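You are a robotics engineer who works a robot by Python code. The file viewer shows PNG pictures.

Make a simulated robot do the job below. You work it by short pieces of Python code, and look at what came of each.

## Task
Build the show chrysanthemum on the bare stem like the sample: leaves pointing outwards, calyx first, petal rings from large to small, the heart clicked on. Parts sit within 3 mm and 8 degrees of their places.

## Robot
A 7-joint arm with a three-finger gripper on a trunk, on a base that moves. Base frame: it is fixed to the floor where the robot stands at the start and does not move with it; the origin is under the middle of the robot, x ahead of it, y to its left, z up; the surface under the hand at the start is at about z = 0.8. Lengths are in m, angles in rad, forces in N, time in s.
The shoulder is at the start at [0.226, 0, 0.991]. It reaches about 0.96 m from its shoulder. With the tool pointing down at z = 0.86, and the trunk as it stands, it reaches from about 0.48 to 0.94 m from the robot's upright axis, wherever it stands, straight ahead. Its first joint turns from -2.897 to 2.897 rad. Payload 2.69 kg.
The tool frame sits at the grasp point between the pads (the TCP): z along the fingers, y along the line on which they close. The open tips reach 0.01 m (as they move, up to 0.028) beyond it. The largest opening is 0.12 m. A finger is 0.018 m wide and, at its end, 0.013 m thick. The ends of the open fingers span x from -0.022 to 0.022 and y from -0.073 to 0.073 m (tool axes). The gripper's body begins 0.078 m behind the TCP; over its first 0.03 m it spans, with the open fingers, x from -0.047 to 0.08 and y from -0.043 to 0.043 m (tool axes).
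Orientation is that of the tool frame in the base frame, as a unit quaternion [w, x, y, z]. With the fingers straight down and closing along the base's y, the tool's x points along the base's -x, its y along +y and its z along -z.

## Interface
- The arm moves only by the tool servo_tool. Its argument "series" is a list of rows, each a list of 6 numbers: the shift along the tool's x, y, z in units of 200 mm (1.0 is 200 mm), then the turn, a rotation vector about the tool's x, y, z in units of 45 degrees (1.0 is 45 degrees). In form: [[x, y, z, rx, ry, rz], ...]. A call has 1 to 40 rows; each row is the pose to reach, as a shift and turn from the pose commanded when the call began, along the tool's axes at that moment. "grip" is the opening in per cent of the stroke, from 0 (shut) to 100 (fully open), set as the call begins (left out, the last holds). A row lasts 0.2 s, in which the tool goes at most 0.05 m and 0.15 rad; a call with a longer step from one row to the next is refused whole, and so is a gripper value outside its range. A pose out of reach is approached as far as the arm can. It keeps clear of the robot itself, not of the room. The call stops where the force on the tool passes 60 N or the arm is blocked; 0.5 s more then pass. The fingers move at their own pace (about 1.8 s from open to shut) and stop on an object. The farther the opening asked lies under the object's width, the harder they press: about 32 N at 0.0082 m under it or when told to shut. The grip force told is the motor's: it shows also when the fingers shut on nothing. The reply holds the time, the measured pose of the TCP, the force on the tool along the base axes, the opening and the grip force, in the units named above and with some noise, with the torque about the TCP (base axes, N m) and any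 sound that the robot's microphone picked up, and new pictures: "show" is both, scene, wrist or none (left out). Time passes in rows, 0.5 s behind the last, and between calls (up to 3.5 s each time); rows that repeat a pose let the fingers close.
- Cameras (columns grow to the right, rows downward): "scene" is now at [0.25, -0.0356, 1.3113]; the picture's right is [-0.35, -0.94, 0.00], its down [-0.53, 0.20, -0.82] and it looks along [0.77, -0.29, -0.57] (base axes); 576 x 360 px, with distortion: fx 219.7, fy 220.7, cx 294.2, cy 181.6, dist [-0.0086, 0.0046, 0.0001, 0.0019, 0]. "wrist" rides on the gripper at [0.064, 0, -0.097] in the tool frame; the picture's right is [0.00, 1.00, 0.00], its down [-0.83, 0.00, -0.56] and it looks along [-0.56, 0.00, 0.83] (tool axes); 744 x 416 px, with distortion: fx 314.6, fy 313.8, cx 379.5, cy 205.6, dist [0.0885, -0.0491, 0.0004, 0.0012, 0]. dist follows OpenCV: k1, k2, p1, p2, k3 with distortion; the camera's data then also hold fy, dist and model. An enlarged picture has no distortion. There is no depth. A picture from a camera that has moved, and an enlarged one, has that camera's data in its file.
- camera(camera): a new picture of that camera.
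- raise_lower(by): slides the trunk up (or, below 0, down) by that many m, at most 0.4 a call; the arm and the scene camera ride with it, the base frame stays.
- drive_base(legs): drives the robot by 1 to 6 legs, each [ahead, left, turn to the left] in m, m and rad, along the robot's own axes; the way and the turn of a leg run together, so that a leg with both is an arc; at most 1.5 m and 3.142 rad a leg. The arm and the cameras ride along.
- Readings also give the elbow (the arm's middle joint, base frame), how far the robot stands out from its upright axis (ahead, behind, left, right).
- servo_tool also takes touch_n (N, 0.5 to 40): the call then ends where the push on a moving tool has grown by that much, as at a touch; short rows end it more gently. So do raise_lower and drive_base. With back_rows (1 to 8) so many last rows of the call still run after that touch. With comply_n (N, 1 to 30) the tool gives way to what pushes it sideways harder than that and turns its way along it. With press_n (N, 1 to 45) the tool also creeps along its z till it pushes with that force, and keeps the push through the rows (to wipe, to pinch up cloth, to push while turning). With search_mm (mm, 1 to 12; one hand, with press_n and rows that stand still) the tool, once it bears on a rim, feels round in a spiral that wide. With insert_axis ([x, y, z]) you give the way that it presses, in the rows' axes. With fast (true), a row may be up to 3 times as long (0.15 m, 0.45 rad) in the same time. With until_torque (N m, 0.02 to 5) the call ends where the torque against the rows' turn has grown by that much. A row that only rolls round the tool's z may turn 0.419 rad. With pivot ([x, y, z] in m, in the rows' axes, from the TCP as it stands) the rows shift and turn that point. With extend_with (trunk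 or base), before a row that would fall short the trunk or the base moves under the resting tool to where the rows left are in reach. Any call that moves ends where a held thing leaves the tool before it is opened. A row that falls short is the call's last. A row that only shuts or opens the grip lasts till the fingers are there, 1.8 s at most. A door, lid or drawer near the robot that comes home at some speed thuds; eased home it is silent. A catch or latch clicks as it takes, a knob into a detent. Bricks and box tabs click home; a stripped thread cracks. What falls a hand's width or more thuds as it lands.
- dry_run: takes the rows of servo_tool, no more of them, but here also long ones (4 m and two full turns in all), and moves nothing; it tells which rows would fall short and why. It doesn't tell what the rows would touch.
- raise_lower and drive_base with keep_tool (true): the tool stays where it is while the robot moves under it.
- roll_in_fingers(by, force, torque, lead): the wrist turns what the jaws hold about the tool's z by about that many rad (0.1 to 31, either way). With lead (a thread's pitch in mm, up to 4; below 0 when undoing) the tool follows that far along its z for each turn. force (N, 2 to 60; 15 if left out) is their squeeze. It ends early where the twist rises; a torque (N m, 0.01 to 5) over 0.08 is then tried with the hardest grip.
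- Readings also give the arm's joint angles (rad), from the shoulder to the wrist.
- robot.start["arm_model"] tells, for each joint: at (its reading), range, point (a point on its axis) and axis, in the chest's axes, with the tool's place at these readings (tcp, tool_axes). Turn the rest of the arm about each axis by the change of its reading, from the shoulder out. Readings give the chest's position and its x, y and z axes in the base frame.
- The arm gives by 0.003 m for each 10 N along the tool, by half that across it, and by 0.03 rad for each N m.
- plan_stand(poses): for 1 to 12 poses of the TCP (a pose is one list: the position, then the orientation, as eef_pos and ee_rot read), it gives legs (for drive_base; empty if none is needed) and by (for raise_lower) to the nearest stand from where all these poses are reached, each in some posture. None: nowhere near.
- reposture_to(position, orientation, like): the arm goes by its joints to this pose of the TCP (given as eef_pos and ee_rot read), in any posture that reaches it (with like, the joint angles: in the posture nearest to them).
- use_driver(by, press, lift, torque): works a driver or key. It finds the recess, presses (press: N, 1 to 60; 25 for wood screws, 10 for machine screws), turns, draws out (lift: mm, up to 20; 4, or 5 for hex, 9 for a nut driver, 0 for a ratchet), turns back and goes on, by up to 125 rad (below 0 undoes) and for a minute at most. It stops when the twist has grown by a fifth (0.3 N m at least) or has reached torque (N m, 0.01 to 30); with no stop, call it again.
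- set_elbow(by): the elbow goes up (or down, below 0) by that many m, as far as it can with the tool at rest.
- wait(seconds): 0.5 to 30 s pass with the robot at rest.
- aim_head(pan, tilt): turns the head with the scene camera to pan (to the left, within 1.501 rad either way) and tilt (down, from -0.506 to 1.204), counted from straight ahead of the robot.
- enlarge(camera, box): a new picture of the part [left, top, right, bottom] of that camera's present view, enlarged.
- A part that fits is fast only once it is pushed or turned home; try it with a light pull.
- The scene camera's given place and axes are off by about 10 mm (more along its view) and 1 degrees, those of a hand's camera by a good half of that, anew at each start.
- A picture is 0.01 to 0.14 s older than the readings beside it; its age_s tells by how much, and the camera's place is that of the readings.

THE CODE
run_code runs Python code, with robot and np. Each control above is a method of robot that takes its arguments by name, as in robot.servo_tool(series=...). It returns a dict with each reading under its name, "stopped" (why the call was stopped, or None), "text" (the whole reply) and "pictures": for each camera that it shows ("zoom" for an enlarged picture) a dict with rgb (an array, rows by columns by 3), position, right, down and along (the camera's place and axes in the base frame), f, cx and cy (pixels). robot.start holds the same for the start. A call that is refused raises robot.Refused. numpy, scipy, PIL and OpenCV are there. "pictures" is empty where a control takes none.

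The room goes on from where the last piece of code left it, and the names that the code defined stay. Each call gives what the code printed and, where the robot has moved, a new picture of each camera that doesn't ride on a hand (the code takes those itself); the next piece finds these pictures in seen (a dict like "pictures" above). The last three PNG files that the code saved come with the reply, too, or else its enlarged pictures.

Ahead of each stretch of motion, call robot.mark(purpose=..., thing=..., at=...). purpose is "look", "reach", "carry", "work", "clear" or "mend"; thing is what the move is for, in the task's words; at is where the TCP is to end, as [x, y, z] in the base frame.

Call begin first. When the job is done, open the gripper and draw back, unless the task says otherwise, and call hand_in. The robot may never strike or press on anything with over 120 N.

Request:
begin()

```text
The code runs in /workdir/runs/start0.
time_s: 0.0
eef_pos: [0.5714, -0.042, 1.0654]
ee_rot: [0.001, 0.0, 1.0, 0.0]
contact_force: [0.4, 0.2, 0.2]
moment: [0.0, 0.01, 0.01]
finger_gap: 0.1202
gripper_force: 0.0
joint angles: [-0.974, 1.953, 0.939, 1.936, 0.941, 1.958, 1.925]
elbow: [0.4364, 0.2531, 1.144]
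trunk travel left (down, up): [-0.568, 0.045]
robot x, y, heading: [0.0005, -0.0016, -0.003]
stands out: [0.619, 0.306, 0.321, 0.306]
chest position: [0.1254, -0.0001, 0.9911]
chest axes: [[1.0, 0.0, 0.0], [0.0, 1.0, 0.0], [0.0, 0.0, 1.0]]
head pan, tilt: [-0.363, 0.609]
at 0 s; pictures: scene
```

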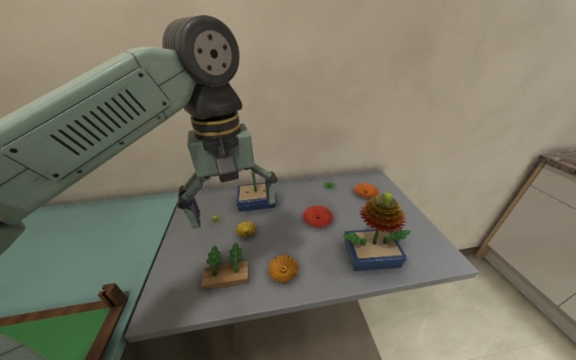

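```python
from PIL import Image
import cv2
print(robot.start.keys())
print(robot.start['arm_model'])
def save(p,name,s=1):
    im=Image.fromarray(np.asarray(p['rgb']).astype(np.uint8))
    if s!=1: im=im.resize((int(im.width*s),int(im.height*s)),Image.LANCZOS)
    im.save(name)
r=robot.camera(camera='wrist'); W0=r['pictures']['wrist']; print({k:v for k,v in W0.items() if k!='rgb'}); save(W0,'w0.png',2)
r=robot.enlarge(camera='scene',box=[180,160,420,310]); Z0=r['pictures']['zoom']; print({k:v for k,v in Z0.items() if k!='rgb'}, Z0['rgb'].shape); save(Z0,'z0.png',1.5)
r=robot.enlarge(camera='scene',box=[330,180,430,280]); Z1=r['pictures']['zoom']; save(Z1,'z1.png',1.5)
print(r['text'])
```

```text
dict_keys(['stopped', 'text', 'time_s', 'eef_pos', 'ee_rot', 'contact_force', 'moment', 'finger_gap', 'gripper_force', 'joint angles', 'elbow', 'trunk travel left (down, up)', 'robot x, y, heading', 'stands out', 'chest position', 'chest axes', 'head pan, tilt', 'pictures', 'arm_model'])
{'at': [-0.97407, 1.95372, 0.93829, 1.93644, 0.94143, 1.95843, 1.92562], 'range': [[-2.86234, 2.86234], [-1.15192, 2.16421], [-2.56563, 2.56563], [0.03491, 2.56563], [-2.86234, 2.86234], [-2.00713, 2.00713], [-3.00197, 3.00197]], 'point': [[0.1, 0.0, 0.1], [0.1, 0.0, 0.0], [0.1563, 0.0829, 0.0404], [0.3068, 0.2538, 0.1539], [0.3678, 0.171, 0.2167], [0.4463, -0.0415, 0.3094], [0.4464, -0.0415, 0.2394]], 'axis': [[0.0, 0.0, -1.0], [0.8272, -0.5619, 0.0], [0.5212, 0.7673, 0.3736], [0.6583, -0.0829, -0.7482], [0.3209, -0.8682, 0.3785], [0.938, 0.3467, 0.0001], [0.0003, -0.0004, -1.0]], 'slides': [False, False, False, False, False, False, False], 'tcp': [0.4464, -0.0416, 0.074], 'tool_axes': [[-1.0, 0.0007, -0.0003], [0.0007, 1.0, -0.0004], [0.0003, -0.0004, -1.0]]}
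{'position': array([ 0.509 , -0.0415,  1.1597]), 'right': array([-2.8e-03,  1.0e+00, -9.0e-04]), 'down': array([0.8318, 0.0029, 0.5551]), 'along': array([ 5.550e-01,  8.000e-04, -8.318e-01]), 'f': 314.6, 'cx': 379.5, 'cy': 205.6, 'fy': 313.8, 'dist': array([ 0.0885, -0.0491,  0.0004,  0.0012,  0.    ]), 'model': 'radial', 'age_s': 0.033}
{'position': array([ 0.25  , -0.0356,  1.3113]), 'right': array([-0.3543, -0.9351,  0.    ]), 'down': array([-0.5348,  0.2026, -0.8203]), 'along': array([ 0.7671, -0.2907, -0.5719]), 'f': 524.6, 'cx': 275.3, 'cy': 51.6, 'age_s': 0.035} (358, 576, 3)
3.60 times; it has an f, cx and cy of its own
at 0 s; pictures: w0.png, z0.png, z1.png
```

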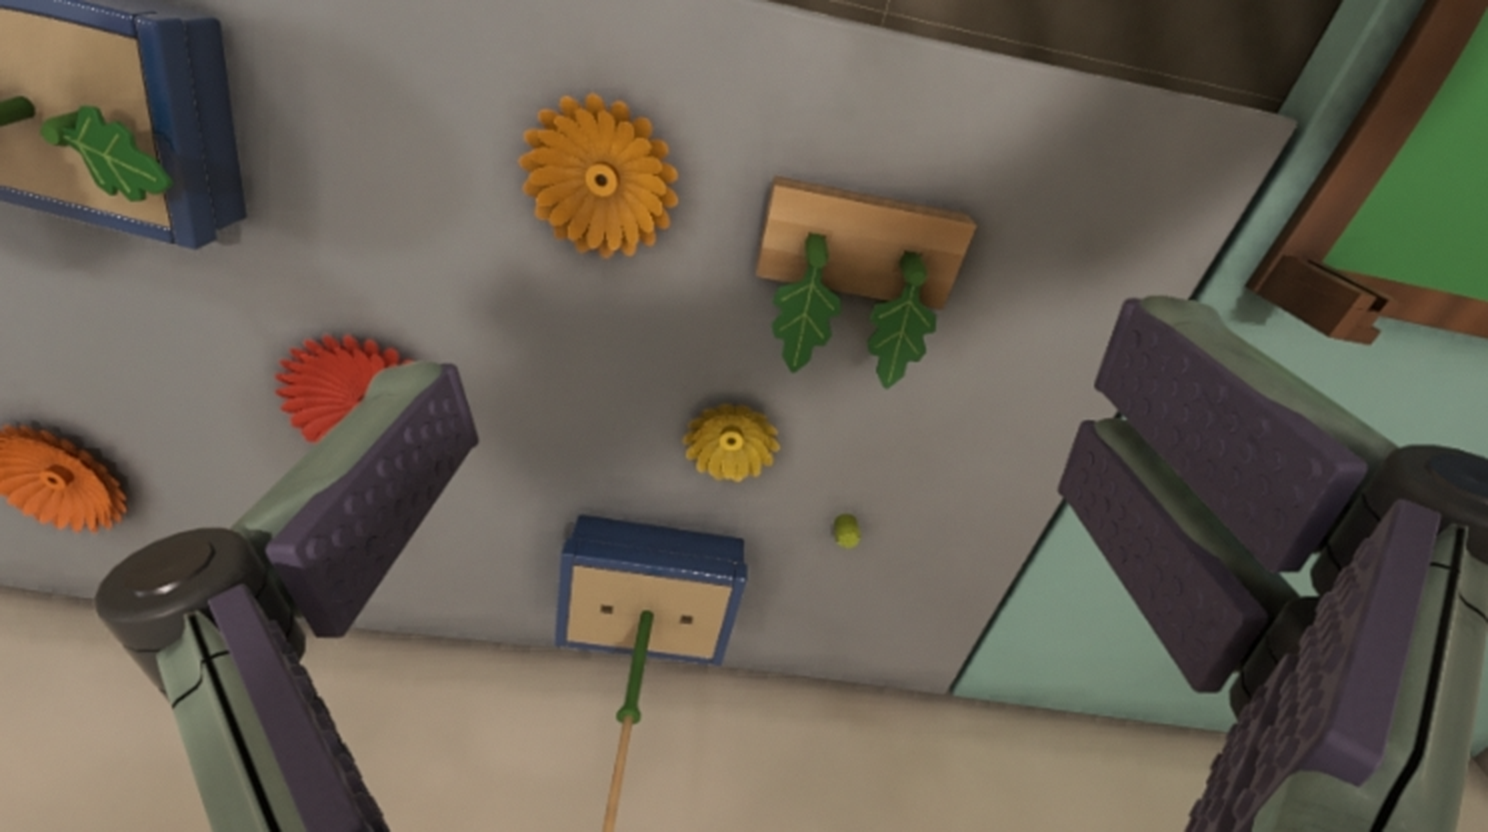

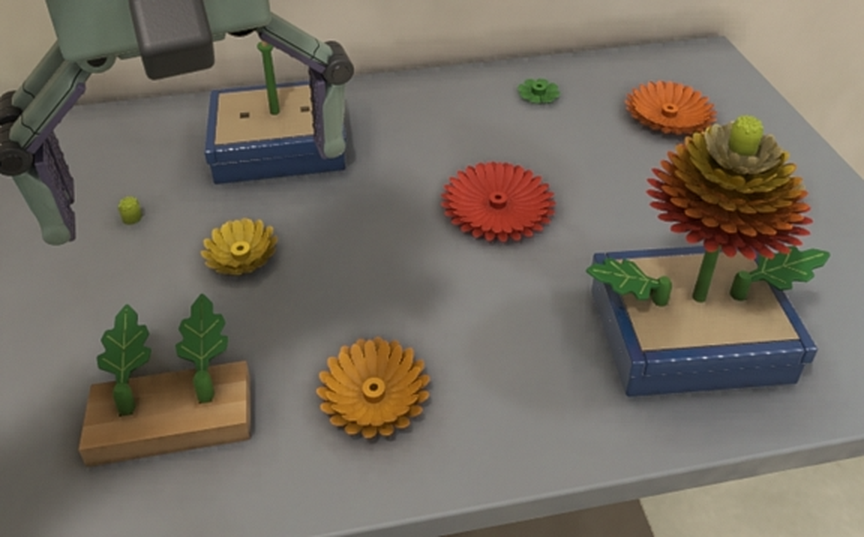

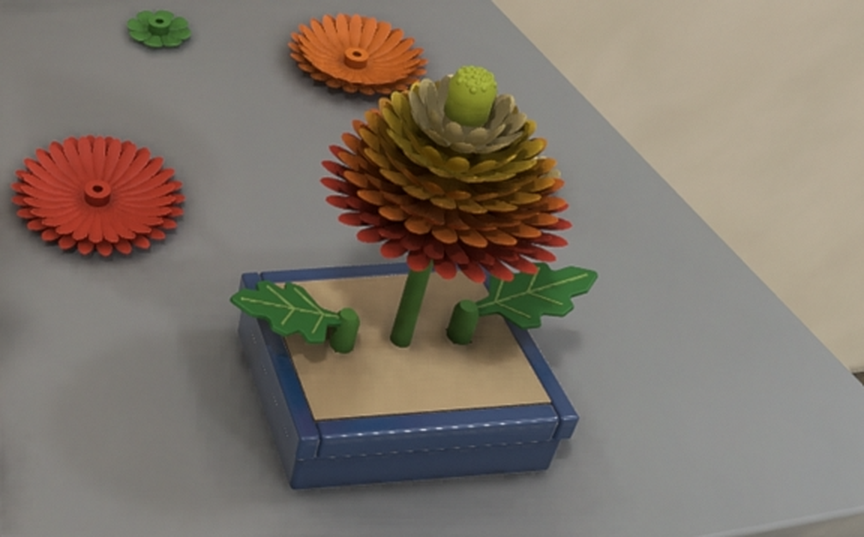

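```python
def zoom(cam,box,name=None,s=1.5):
    r=robot.enlarge(camera=cam,box=box); p=r['pictures']['zoom']
    if name: save(p,name,s)
    return p
Z2=zoom('scene',[355,180,425,240],'z2.png',2)
Z3=zoom('scene',[225,160,290,215],'z3.png',2)
Z4=zoom('scene',[190,235,265,295],'z4.png',2)
```

```text
at 0 s; pictures: z2.png, z3.png, z4.png
```

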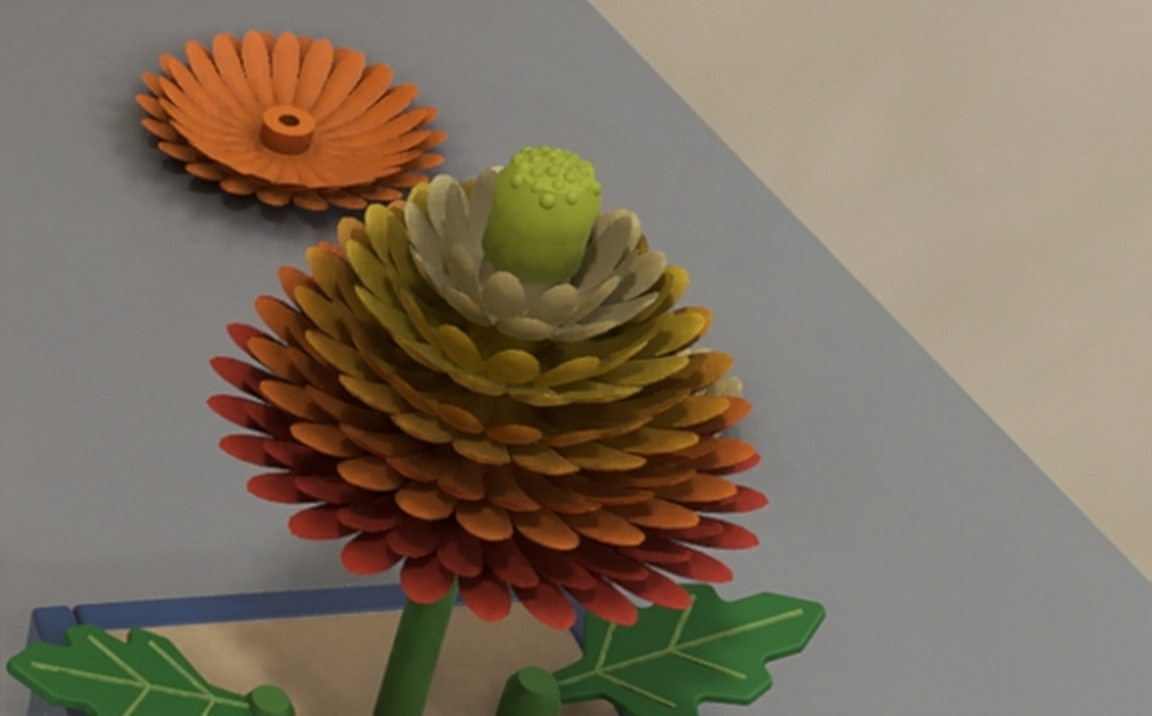

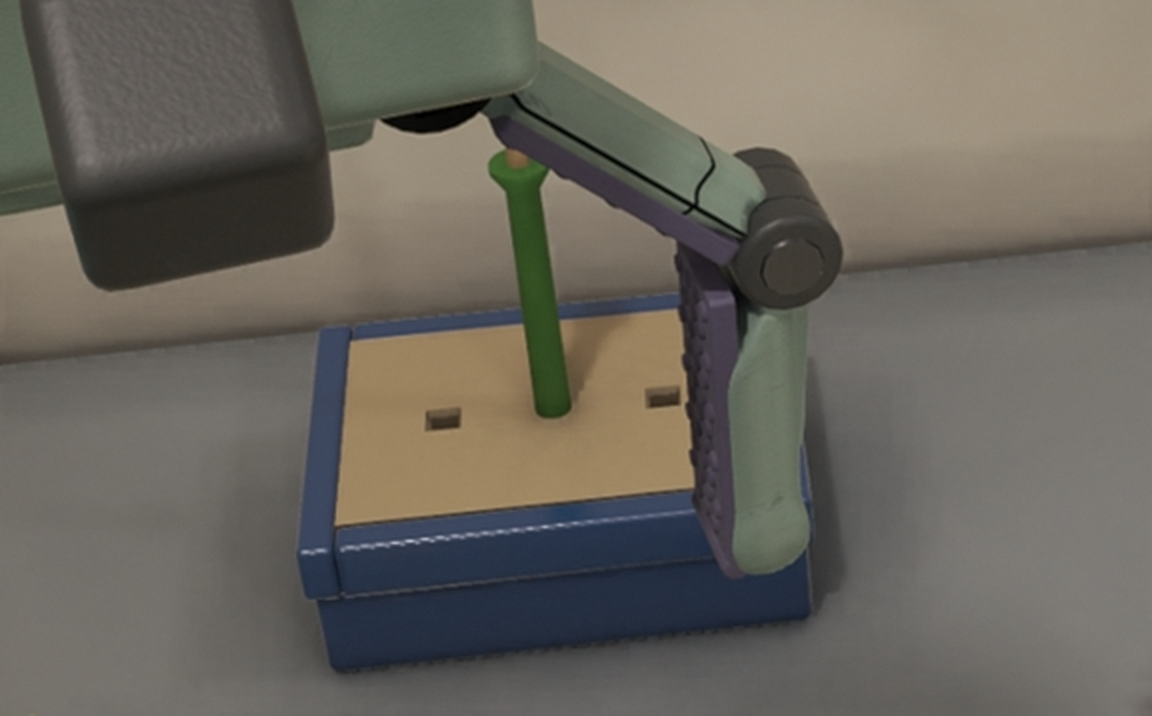

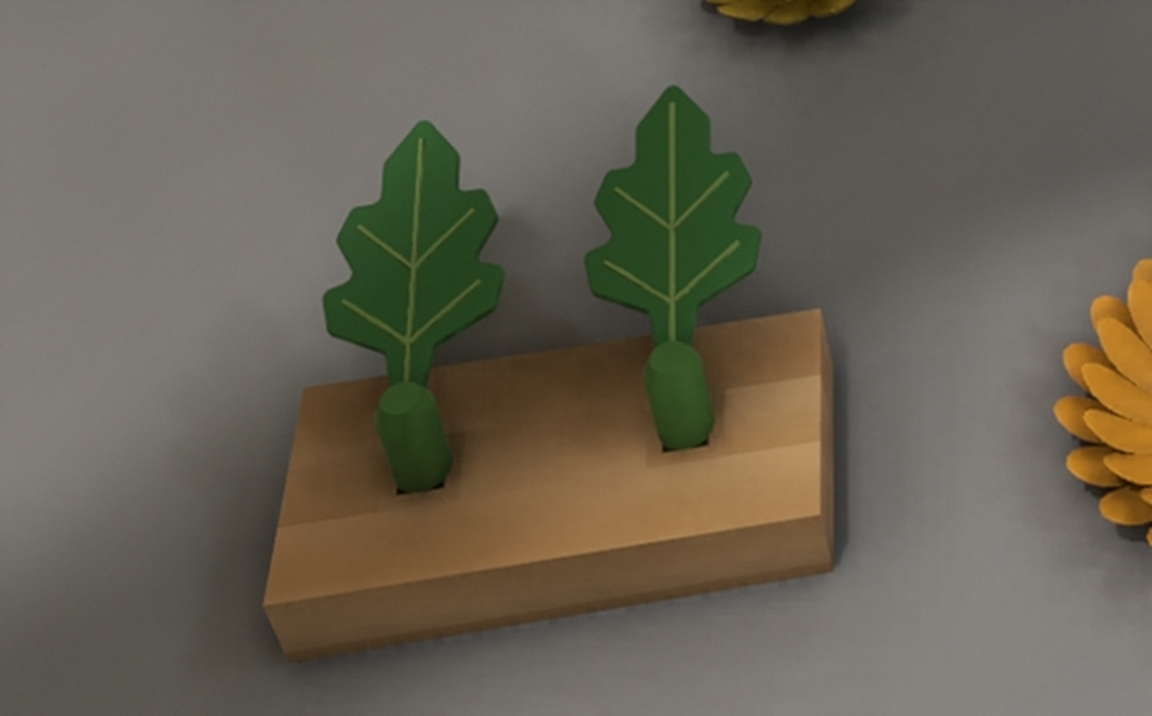

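```python
Y1=zoom('wrist',[250,245,410,416],'y1.png',2)
Y2=zoom('wrist',[360,80,510,200],'y2.png',2)
Y3=zoom('wrist',[330,190,450,285],'y3.png',2)
```

```text
at 0 s; pictures: y1.png, y2.png, y3.png
```

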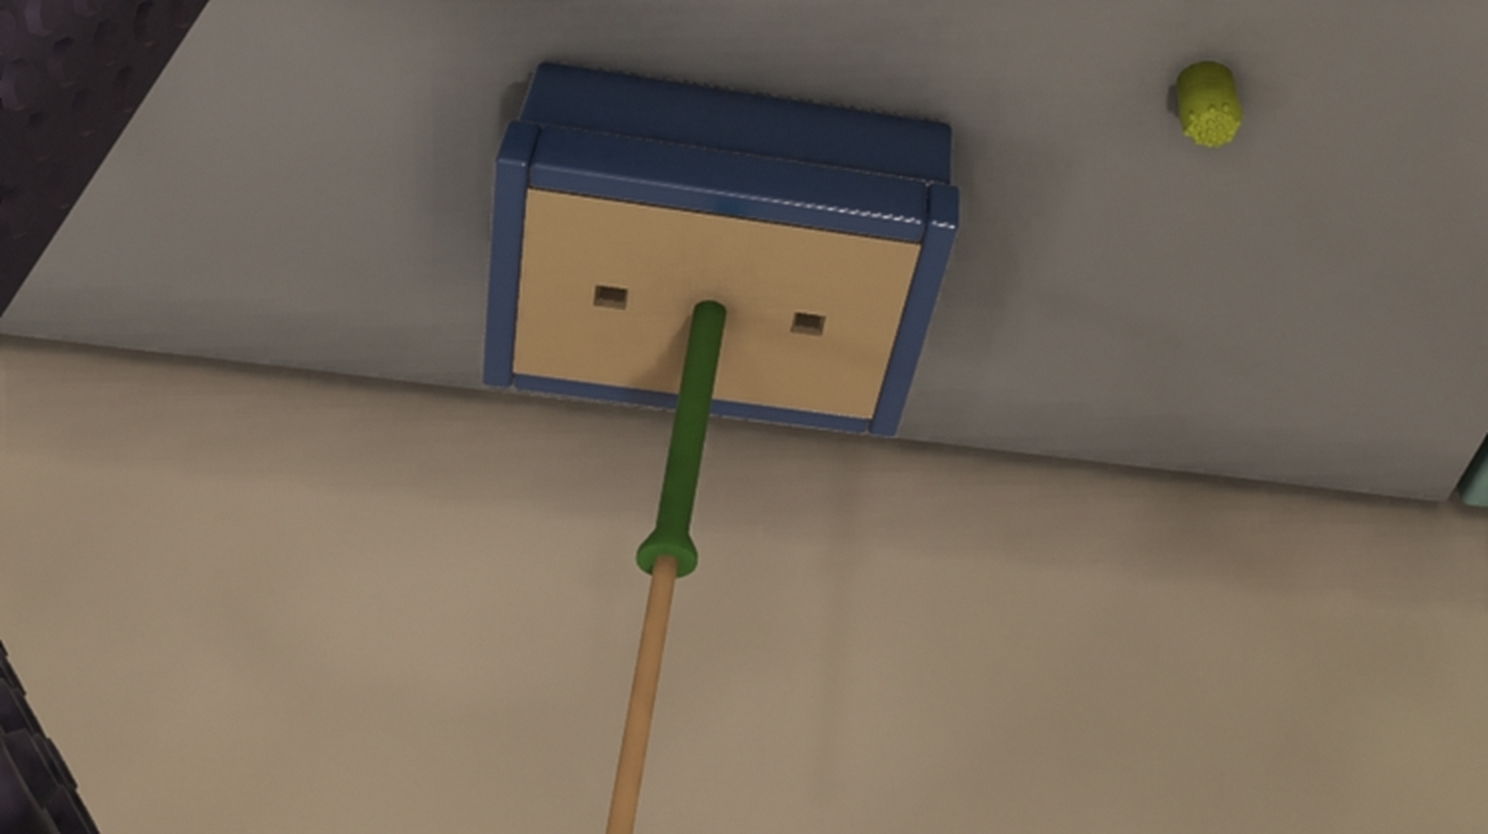

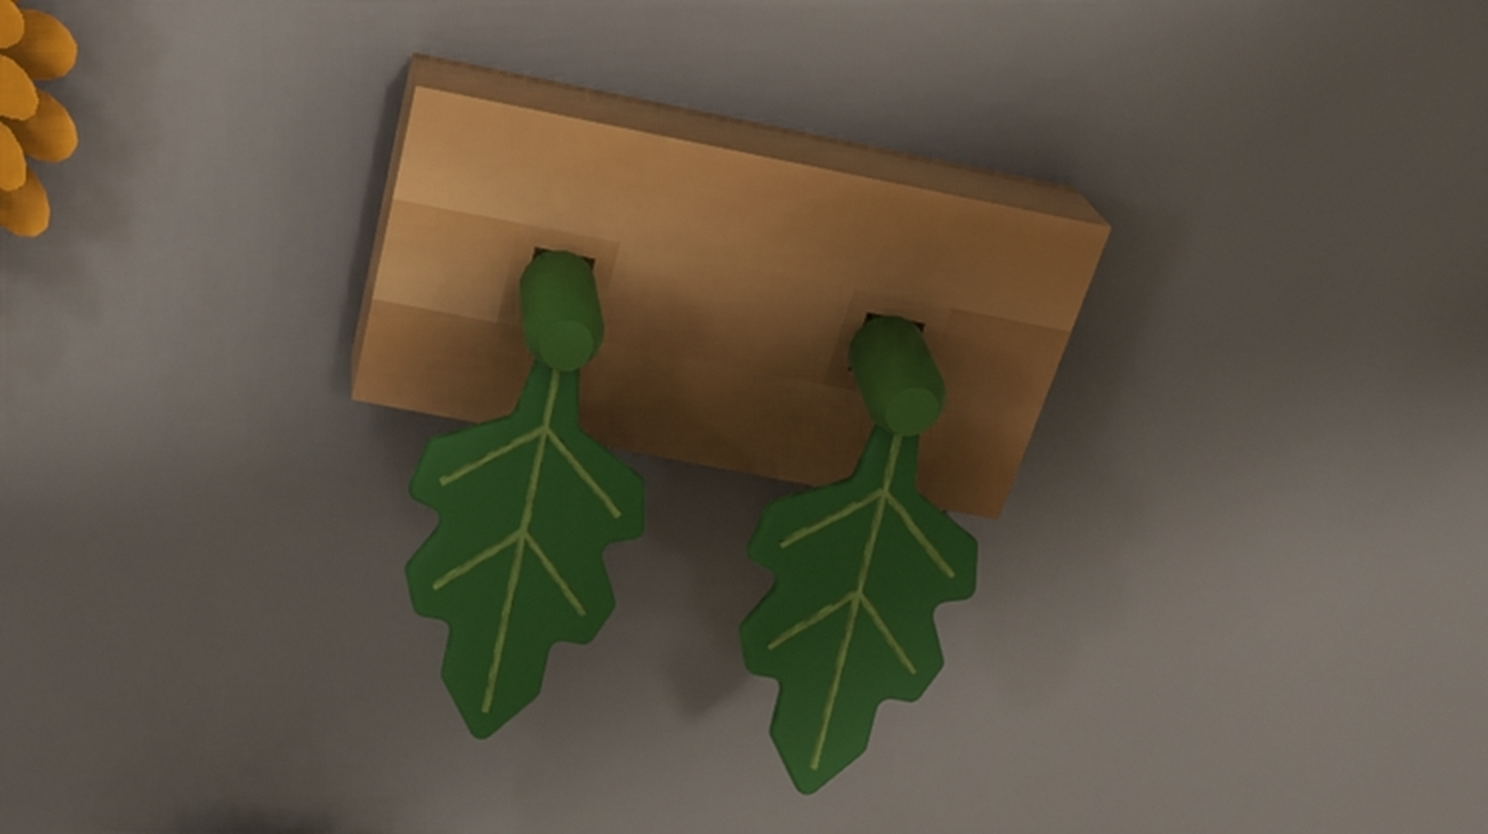

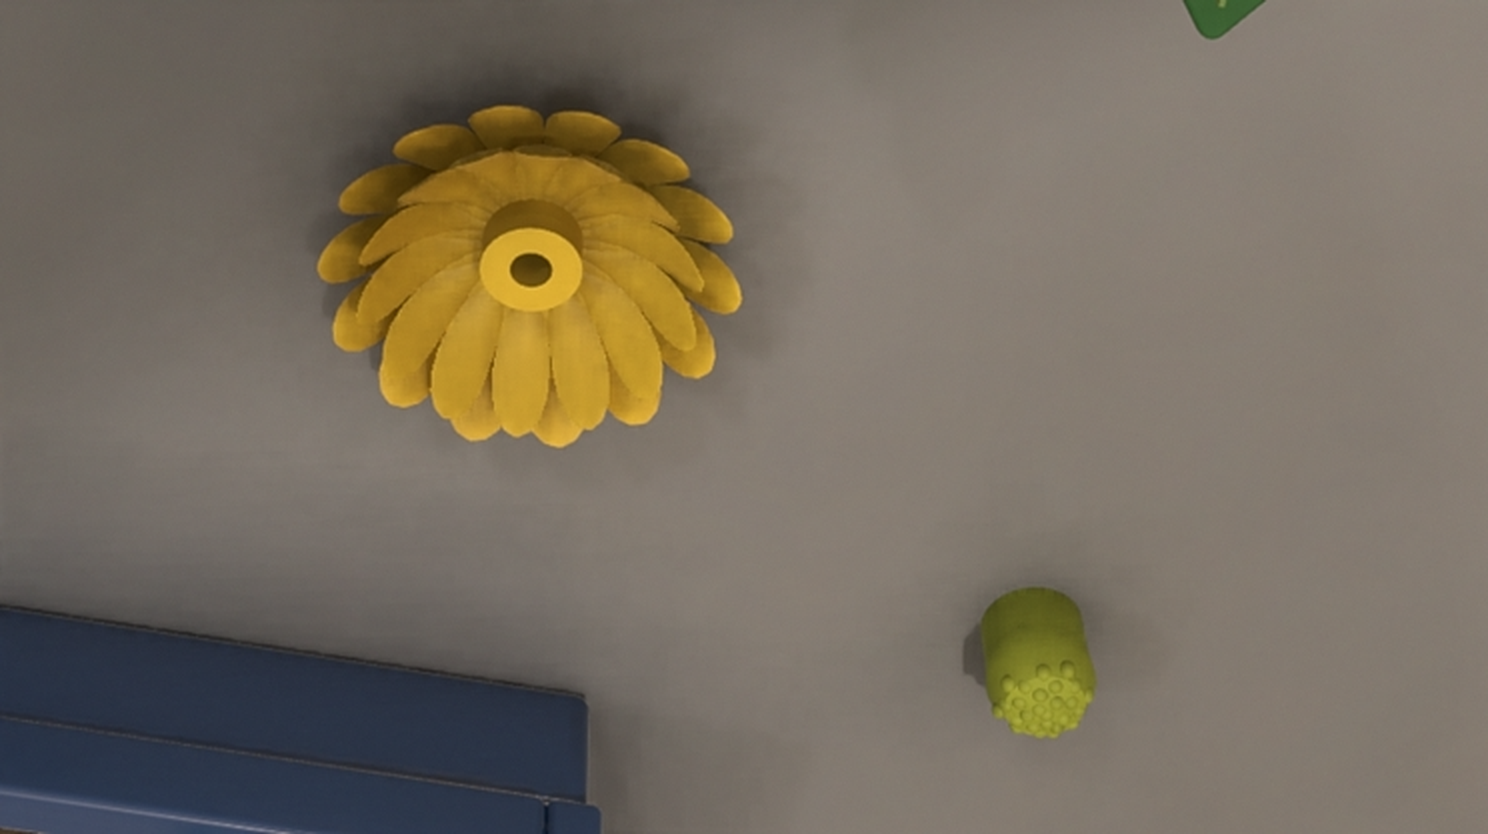

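```python
from scipy.spatial.transform import Rotation as Rot
np.set_printoptions(precision=4,suppress=True)
def ray(p,u,v,s=1):
    u=(u+0.5)/s-0.5; v=(v+0.5)/s-0.5
    f=p['f']; fy=p.get('fy',f)
    if 'dist' in p and p['dist'] is not None:
        K=np.array([[f,0,p['cx']],[0,fy,p['cy']],[0,0,1]])
        x,y=cv2.undistortPoints(np.array([[[u,v]]],float),K,np.array(p['dist'],float))[0,0]
    else: x=(u-p['cx'])/f; y=(v-p['cy'])/fy
    d=x*np.array(p['right'])+y*np.array(p['down'])+np.array(p['along'])
    return np.array(p['position']),d/np.linalg.norm(d)
def tri(*rays):
    A=np.zeros((3,3));b=np.zeros(3)
    for o,d in rays:
        M=np.eye(3)-np.outer(d,d);A+=M;b+=M@o
    X=np.linalg.solve(A,b)
    return X,[round(float(np.linalg.norm(np.cross(X-o,d)))*1000,1) for o,d in rays]
def atz(r,z):
    o,d=r; return o+d*(z-o[2])/d[2]
def proj(p,X,s=1):
    v=np.array(X)-p['position']; x=v@p['right']/(v@p['along']); y=v@p['down']/(v@p['along'])
    if 'dist' in p:
        k1,k2,p1,p2,k3=p['dist']; r2=x*x+y*y; c=1+k1*r2+k2*r2*r2+k3*r2**3
        x,y=x*c+2*p1*x*y+p2*(r2+2*x*x), y*c+p1*(r2+2*y*y)+2*p2*x*y
    return (np.array([p['f']*x+p['cx'],p.get('fy',p['f'])*y+p['cy']])+0.5)*s-0.5
pairs={'holeL':((Z3,443,419,2),(Y1,808,323,2)),'holeR':((Z3,662,397,2),(Y1,610,297,2)),'stembase':((Z3,552,408,2),(Y1,710,312,2)),'collar':((Z3,517,163,2),(Y1,666,558,2)),
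'leafL':((Z4,405,398,2),(Y2,912,411,2)),'leafR':((Z4,673,357,2),(Y2,566,345,2)),'tipL':((Z4,424,122,2),(Y2,806,793,2)),'tipR':((Z4,673,87,2),(Y2,481,738,2)),
'b1':((Z4,265,604,2),(Y2,1110,228,2)),'b2':((Z4,820,515,2),(Y2,416,86,2)),'b3':((Z4,820,310,2),(Y2,352,399,2)),'b4':((Z4,304,388,2),(Y2,998,518,2)),
'b2bot':((Z4,833,571,2),(Y2,413,54,2)),'b1bot':((Z4,288,660,2),(Y2,1076,189,2)),
'yellow':((Z0,240,248,1.5),(Y3,531,269,2)),'heart':((Z0,128,203,1.5),(Y3,1043,705,2)),'amber':((Z0,373,387,1.5),(W0,601,180,2)),'orange':((Z2,289,120,2),(W0,52,480,2)),
'sandNL':((Z3,336,524,2),(Y1,920,243,2)),'sandFL':((Z3,350,340,2),(Y1,872,418,2))}
for k,(a,b) in pairs.items(): print(k,*tri(ray(*a),ray(*b)))
for k,a in {'red':(Z1,97,188,1.5),'calyx':(Z1,159,21,1.5),'cream':(Z2,680,385,2),'sampbase':(Z1,401,342,1.5)}.items(): print(k,atz(ray(*a),0.815),atz(ray(*a),0.84))
```

```text
holeL [ 1.2656 -0.1404  0.5588] [7.4, 7.4]
holeR [ 1.0039 -0.1841  0.7482] [9.5, 9.5]
stembase [ 1.0788 -0.1595  0.6964] [9.3, 9.3]
collar [ 0.8315 -0.1148  0.9568] [10.0, 10.0]
leafL [0.6554 0.05   0.7879] [6.5, 6.5]
leafR [ 0.6482 -0.0092  0.78  ] [4.2, 4.2]
tipL [0.734  0.0402 0.788 ] [6.7, 6.7]
tipR [ 0.733  -0.0209  0.7733] [3.9, 3.9]
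b1 [0.6277 0.0844 0.771 ] [6.7, 6.7]
b2 [ 0.6087 -0.0348  0.7613] [2.8, 2.8]
b3 [ 0.6719 -0.0457  0.7477] [2.4, 2.4]
b4 [0.6865 0.076  0.763 ] [6.9, 6.9]
b2bot [ 0.6087 -0.035   0.7384] [2.9, 2.9]
b1bot [0.6279 0.0847 0.748 ] [6.5, 6.5]
yellow [ 0.8598 -0.0685  0.6846] [1.4, 1.4]
heart [0.9597 0.0411 0.7044] [9.2, 9.2]
amber [ 0.6078 -0.138   0.7551] [0.9, 0.9]
orange [ 0.8118 -0.5577  0.7851] [8.4, 8.4]
sandNL [ 1.2517 -0.0823  0.5191] [0.9, 0.9]
sandFL [ 1.4627 -0.1181  0.4776] [10.5, 10.5]
red [ 0.7121 -0.2927  0.815 ] [ 0.6888 -0.2798  0.84  ]
calyx [ 0.8527 -0.4102  0.815 ] [ 0.8223 -0.3913  0.84  ]
cream [ 0.6297 -0.5472  0.815 ] [ 0.6106 -0.5214  0.84  ]
sampbase [ 0.5516 -0.3906  0.815 ] [ 0.5364 -0.3727  0.84  ]
at 0 s; pictures: none, as the robot has not moved
```

```python
zs={'holeL':.84,'holeR':.84,'stembase':.84,'leafL':.84,'leafR':.84,'tipL':.86,'tipR':.86,'b1':.818,'b2':.818,'b3':.818,'b4':.818,'b2bot':.8,'b1bot':.8,'yellow':.812,'heart':.82,'amber':.812,'orange':.812,'sandNL':.84,'sandFL':.84,'collar':.91}
for k,(a,b) in pairs.items(): print(k,atz(ray(*a),zs[k]),atz(ray(*b),zs[k]))
print('potbottom',atz(ray(Y1,540,64,2),.8),atz(ray(Y1,950,125,2),.8),atz(ray(Z3,333,670,2),.8),atz(ray(Z3,810,615,2),.8))
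print('table edge',atz(ray(W0,1295,122,2),.8),atz(ray(W0,950,694,2),.8),atz(ray(W0,770,0,2),.8),atz(ray(W0,0,590,2),.8))
r=robot.camera(camera='scene');S0=r['pictures']['scene'];save(S0,'s0.png',2.5)
```

```text
holeL [ 0.8802 -0.0979  0.84  ] [ 0.9165 -0.097   0.84  ]
holeR [ 0.8689 -0.1554  0.84  ] [ 0.9044 -0.157   0.84  ]
stembase [ 0.8746 -0.1264  0.84  ] [ 0.9113 -0.127   0.84  ]
collar [ 0.8884 -0.1273  0.91  ] [ 0.9281 -0.1305  0.91  ]
leafL [0.6119 0.0359 0.84  ] [0.6372 0.0427 0.84  ]
leafR [ 0.6023 -0.0159  0.84  ] [ 0.6269 -0.0107  0.84  ]
tipL [0.6636 0.0245 0.86  ] [0.6933 0.0296 0.86  ]
tipR [ 0.6543 -0.0265  0.86  ] [ 0.6834 -0.0225  0.86  ]
b1 [0.5914 0.0681 0.818 ] [0.6158 0.075  0.818 ]
b2 [ 0.5715 -0.0374  0.818 ] [ 0.5947 -0.0334  0.818 ]
b3 [ 0.6191 -0.0465  0.818 ] [ 0.6442 -0.0429  0.818 ]
b4 [0.6388 0.0591 0.818 ] [0.6649 0.0656 0.818 ]
b2bot [ 0.5699 -0.0376  0.8   ] [ 0.5944 -0.0335  0.8   ]
b1bot [0.5899 0.068  0.8   ] [0.6151 0.0744 0.8   ]
yellow [ 0.7359 -0.0629  0.812 ] [ 0.7657 -0.0602  0.812 ]
heart [0.8166 0.0207 0.82  ] [0.852  0.0258 0.82  ]
amber [ 0.571  -0.1268  0.812 ] [ 0.5941 -0.1252  0.812 ]
orange [ 0.7721 -0.5227  0.812 ] [ 0.7994 -0.5315  0.812 ]
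sandNL [ 0.846  -0.0639  0.84  ] [ 0.8796 -0.0614  0.84  ]
sandFL [ 0.9254 -0.0805  0.84  ] [ 0.9643 -0.079   0.84  ]
potbottom [ 0.8453 -0.1789  0.8   ] [ 0.8709 -0.0532  0.8   ] [ 0.837 -0.056  0.8  ] [ 0.8135 -0.1786  0.8   ]
table edge [0.5703 0.2305 0.8   ] [1.0721 0.1408 0.8   ] [ 0.5162 -0.037   0.8   ] [ 0.9286 -0.6702  0.8   ]
at 0 s; pictures: s0.png
```

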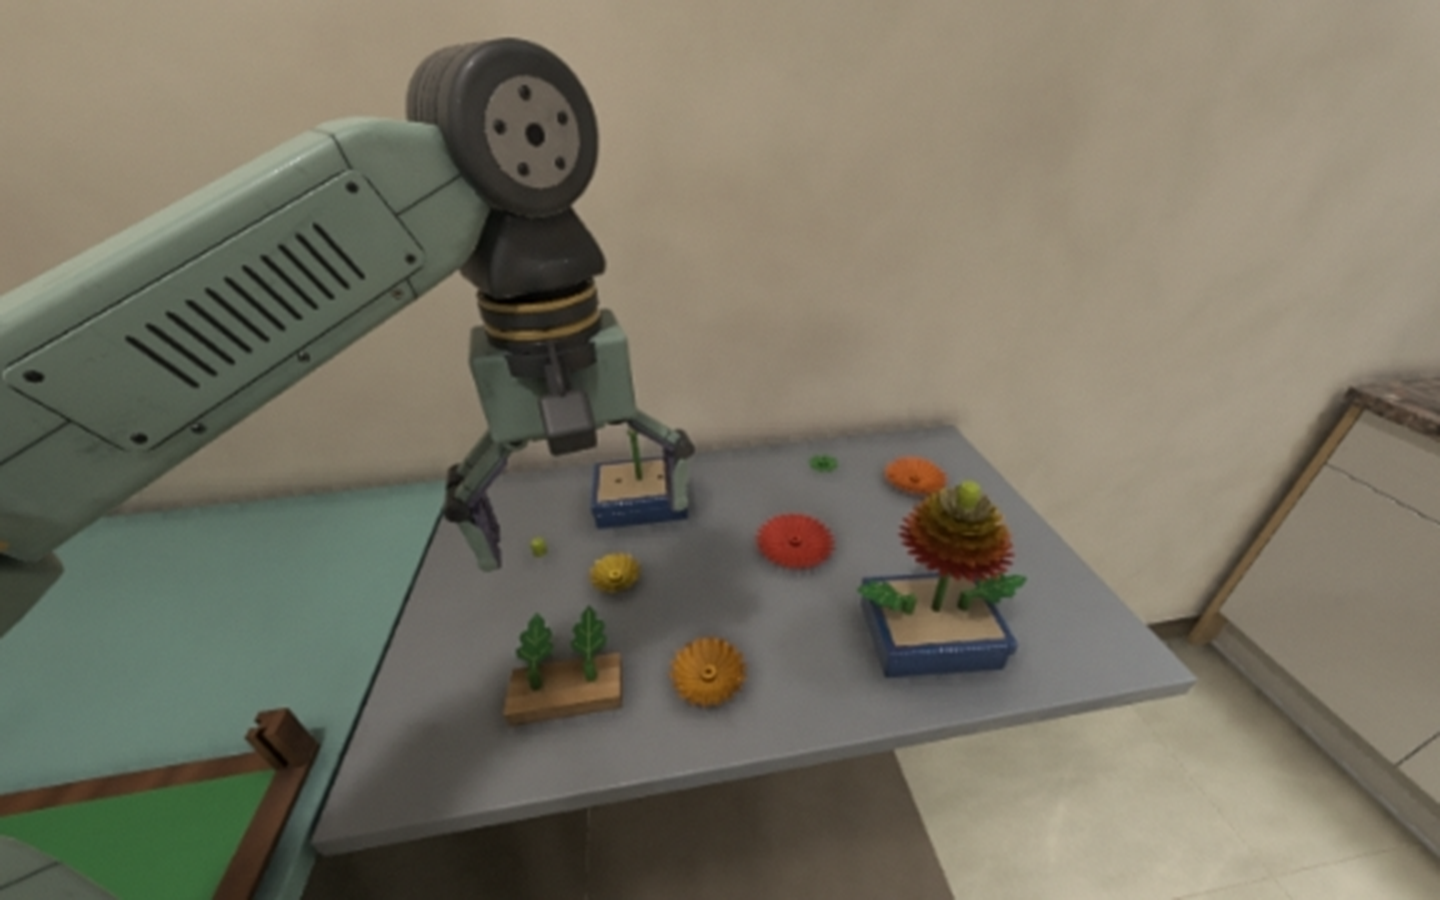

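```python
for i in range(4):
    r=robot.camera(camera='wrist'); p=r['pictures']['wrist']; print(p['position'],p['right'],p['along'],[k for k in r.keys()])
print(r['text'])
def vert(r,xy):
    o,d=r; t=((np.array(xy)-o[:2])@d[:2])/(d[:2]@d[:2]); return o+t*d
print('sample top',vert(ray(Z1,474,78,1.5),[0.5364,-0.3727]))
def Rdown(h):  # tool x heading h (deg), fingers down
    h=np.radians(h); x=np.array([np.cos(h),np.sin(h),0]); z=np.array([0,0,-1.]); return np.column_stack([x,np.cross(z,x),z])
def quat(R): q=Rot.from_matrix(R).as_quat(); return [q[3],q[0],q[1],q[2]]
def Rq(q): return Rot.from_quat([q[1],q[2],q[3],q[0]]).as_matrix()
poses=[[0.9,-0.127,1.06]+quat(Rdown(180)),[0.585,-0.126,0.835]+quat(Rdown(180)),[0.79,-0.53,0.835]+quat(Rdown(180)),[0.87,-0.41,0.83]+quat(Rdown(180)),[0.64,-0.55,0.835]+quat(Rdown(180)),[0.65,0.035,0.86]+quat(Rdown(-10)),[0.91,-0.067,0.89]+quat(Rdown(80)),[0.89,-0.187,0.89]+quat(Rdown(-100))]
print(robot.plan_stand(poses=[[float(x) for x in p] for p in poses]))
```

```text
[ 0.509  -0.0415  1.1597] [-0.0028  1.     -0.0009] [ 0.555   0.0008 -0.8318] ['stopped', 'text', 'taken', 'pictures']
[ 0.509  -0.0415  1.1597] [-0.0028  1.     -0.0009] [ 0.555   0.0008 -0.8318] ['stopped', 'text', 'taken', 'pictures']
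[ 0.509  -0.0415  1.1597] [-0.0028  1.     -0.0009] [ 0.555   0.0008 -0.8318] ['stopped', 'text', 'taken', 'pictures']
[ 0.509  -0.0415  1.1597] [-0.0028  1.     -0.0009] [ 0.555   0.0008 -0.8318] ['stopped', 'text', 'taken', 'pictures']
taken
sample top [ 0.5392 -0.3702  1.0048]
{'stopped': None, 'text': 'legs: [[0.225, -0.3, 0.0], [0.0, 0.0, -0.262]]\nby: 0.0', 'legs': [[0.225, -0.3, 0.0], [0.0, 0.0, -0.262]], 'by': 0.0, 'pictures': {}}
at 0 s; pictures: scene
```

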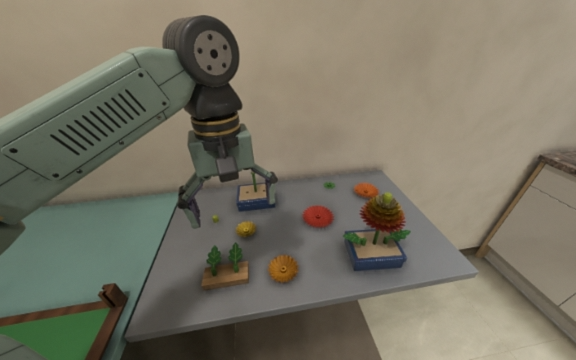

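```python
from scipy.optimize import least_squares
AM=robot.start['arm_model']; Q0=np.array(AM['at']); RNG=np.array(AM['range']); PT=np.array(AM['point']); AX=np.array(AM['axis']); AX/=np.linalg.norm(AX,axis=1)[:,None]
def rod(a,t):
    K=np.array([[0,-a[2],a[1]],[a[2],0,-a[0]],[-a[1],a[0],0]]); return np.eye(3)+np.sin(t)*K+(1-np.cos(t))*K@K
def fk(q):
    R=np.eye(3);t=np.zeros(3);pts=[]
    for i in range(7):
        pts.append(R@PT[i]+t)
        Ri=rod(AX[i],q[i]-Q0[i]); ti=PT[i]-Ri@PT[i]
        t=R@ti+t;R=R@Ri
    return R@np.array(AM['tcp'])+t,R@np.array(AM['tool_axes']).T,np.array(pts)
def ik(p,R,q0,base,cz=0.9911):
    Rb=rod([0,0,1],base[2]); c=np.array([base[0],base[1],cz])+Rb@[0.1254,0,0]
    pl=Rb.T@(np.array(p)-c); Rl=Rb.T@R
    def f(q):
        a,b,_=fk(q); return np.r_[a-pl,0.3*Rot.from_matrix(b@Rl.T).as_rotvec(),0.002*(q-q0)]
    s=least_squares(f,np.clip(q0,RNG[:,0]+.03,RNG[:,1]-.03),bounds=(RNG[:,0]+.02,RNG[:,1]-.02))
    return s.x,np.linalg.norm(s.fun[:6]),Rb@fk(s.x)[2][3]+c
for base in [(0.08,-0.14,0),(0.08,-0.17,-0.1),(0.1,-0.2,0)]:
    print(base)
    for ps in poses:
        R=Rq(ps[3:]); h=np.degrees(np.arctan2(R[1,0],R[0,0])); h=(h-100)%360+100
        q0=Q0.copy(); q0[6]-=np.radians(h-180)
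        q,e,el=ik(ps[:3],R,q0,base); print(np.round(ps[:3],2),round(h),q.round(2),round(e,4),el.round(2))
```

```text
(0.08, -0.14, 0)
[ 0.9  -0.13  1.06] 180 [-0.56  1.98  1.33  0.98  1.34  1.99  2.62] 0.0001 [0.6  0.01 1.14]
[ 0.58 -0.13  0.84] 180 [-1.3   1.61  1.29  2.51  1.32  1.7   1.91] 0.0 [0.43 0.2  1.01]
[ 0.79 -0.53  0.84] 180 [0.05 1.68 1.51 1.24 1.48 1.66 1.84] 0.0 [ 0.66 -0.19  1.03]
[ 0.87 -0.41  0.83] 180 [-0.17  1.67  1.51  1.22  1.5   1.66  2.08] 0.0 [ 0.66 -0.11  1.03]
[ 0.64 -0.55  0.84] 180 [0.04 1.71 1.5  1.67 1.42 1.63 1.42] 0.0 [ 0.66 -0.19  1.04]
[0.65 0.04 0.86] 350 [-1.53  1.58  1.27  2.16  1.4   1.81 -0.48] 0.0 [0.35 0.22 1.  ]
[ 0.91 -0.07  0.89] 440 [-0.76  1.74  1.43  1.26  1.46  1.76 -1.92] 0.0 [0.59 0.08 1.06]
[ 0.89 -0.19  0.89] 260 [-0.62  1.74  1.42  1.37  1.43  1.75  0.97] 0.0 [0.61 0.04 1.06]
(0.08, -0.17, -0.1)
[ 0.9  -0.13  1.06] 180 [-0.73  1.98  1.34  0.95  1.35  1.99  2.73] 0.0001 [ 0.59 -0.03  1.14]
[ 0.58 -0.13  0.84] 180 [-1.56  1.55  1.28  2.48  1.35  1.77  2.09] 0.0 [0.38 0.16 0.99]
[ 0.79 -0.53  0.84] 180 [-0.2   1.68  1.5   1.4   1.47  1.66  1.83] 0.0 [ 0.66 -0.19  1.03]
[ 0.87 -0.41  0.83] 180 [-0.4   1.67  1.5   1.33  1.49  1.66  2.11] 0.0 [ 0.66 -0.12  1.03]
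[ 0.64 -0.55  0.84] 180 [-0.21  1.72  1.48  1.82  1.41  1.62  1.41] 0.0 [ 0.66 -0.19  1.05]
[0.65 0.04 0.86] 350 [-1.7   1.57  1.28  2.08  1.43  1.83 -0.32] 0.0 [0.33 0.17 1.  ]
[ 0.91 -0.07  0.89] 440 [-0.92  1.73  1.43  1.21  1.47  1.76 -1.81] 0.0 [0.57 0.04 1.05]
[ 0.89 -0.19  0.89] 260 [-0.81  1.73  1.41  1.38  1.44  1.75  1.05] 0.0 [0.6  0.01 1.05]
(0.1, -0.2, 0)
[ 0.9  -0.13  1.06] 180 [-0.72  1.98  1.3   1.08  1.32  1.99  2.67] 0.0 [ 0.59 -0.01  1.14]
[ 0.58 -0.13  0.84] 180 [-1.52  1.54  1.26  2.54  1.33  1.77  2.11] 0.0 [0.38 0.16 0.99]
[ 0.79 -0.53  0.84] 180 [-0.14  1.69  1.49  1.5   1.46  1.65  1.77] 0.0 [ 0.68 -0.19  1.04]
[ 0.87 -0.41  0.83] 180 [-0.36  1.67  1.49  1.44  1.48  1.66  2.05] 0.0 [ 0.67 -0.11  1.03]
[ 0.64 -0.55  0.84] 180 [-0.12  1.73  1.48  1.9   1.39  1.61  1.36] 0.0 [ 0.68 -0.19  1.05]
[0.65 0.04 0.86] 350 [-1.66  1.56  1.27  2.12  1.42  1.83 -0.3 ] 0.0 [0.33 0.16 1.  ]
[ 0.91 -0.07  0.89] 440 [-0.89  1.73  1.41  1.31  1.46  1.76 -1.84] 0.0 [0.58 0.05 1.05]
[ 0.89 -0.19  0.89] 260 [-0.77  1.73  1.4   1.47  1.42  1.75  1.02] 0.0 [0.6  0.02 1.05]
at 0 s; pictures: none, as the robot has not moved
```

```python
import time
def mosaic(cam='wrist',n=4,k=4):
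    base=robot.camera(camera=cam)['pictures'][cam]; H,W=base['rgb'].shape[:2]
    f=base['f']*k; cx=(base['cx']+.5)*k-.5; cy=(base['cy']+.5)*k-.5
    acc=np.zeros((H*k,W*k,3),np.float32); wt=np.zeros((H*k,W*k),np.float32)
    m=n+1
    for i in range(m):
        for j in range(m):
            l=(W-W/n)*i/(m-1); t=(H-H/n)*j/(m-1)
            z=zoom(cam,[l,t,l+W/n,t+H/n]); s=f/z['f']; sy=f/z.get('fy',z['f'])
            M=np.array([[s,0,cx-s*z['cx']],[0,sy,cy-sy*z['cy']]])
            h,w=z['rgb'].shape[:2]
            ww=(np.minimum(np.arange(h)+1,h-np.arange(h))[:,None]*np.minimum(np.arange(w)+1,w-np.arange(w))[None,:]).astype(np.float32)
            acc+=cv2.warpAffine(z['rgb'].astype(np.float32)*ww[...,None],M,(W*k,H*k)); wt+=cv2.warpAffine(ww,M,(W*k,H*k))
    return dict(rgb=(acc/np.maximum(wt,1e-6)[...,None]).clip(0,255).astype(np.uint8),f=f,cx=cx,cy=cy,**{a:z[a] for a in['position','right','down','along']})
t=time.time();M0=mosaic();print(time.time()-t);save(M0,'m0.png',0.5)
MS0=mosaic('scene',6,6); Image.fromarray(MS0['rgb'][950:1850,1100:2600]).save('ms0.png')
print({k:v for k,v in Y1.items() if k!='rgb'})
```

```text
15.75450611114502
{'position': array([ 0.509 , -0.0415,  1.1597]), 'right': array([-0.0028,  1.    , -0.0009]), 'down': array([0.8318, 0.0029, 0.5551]), 'along': array([ 0.555 ,  0.0008, -0.8318]), 'f': 791.0, 'cx': 494.4, 'cy': -98.1, 'age_s': 0.033}
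at 0 s; pictures: m0.png, ms0.png
```

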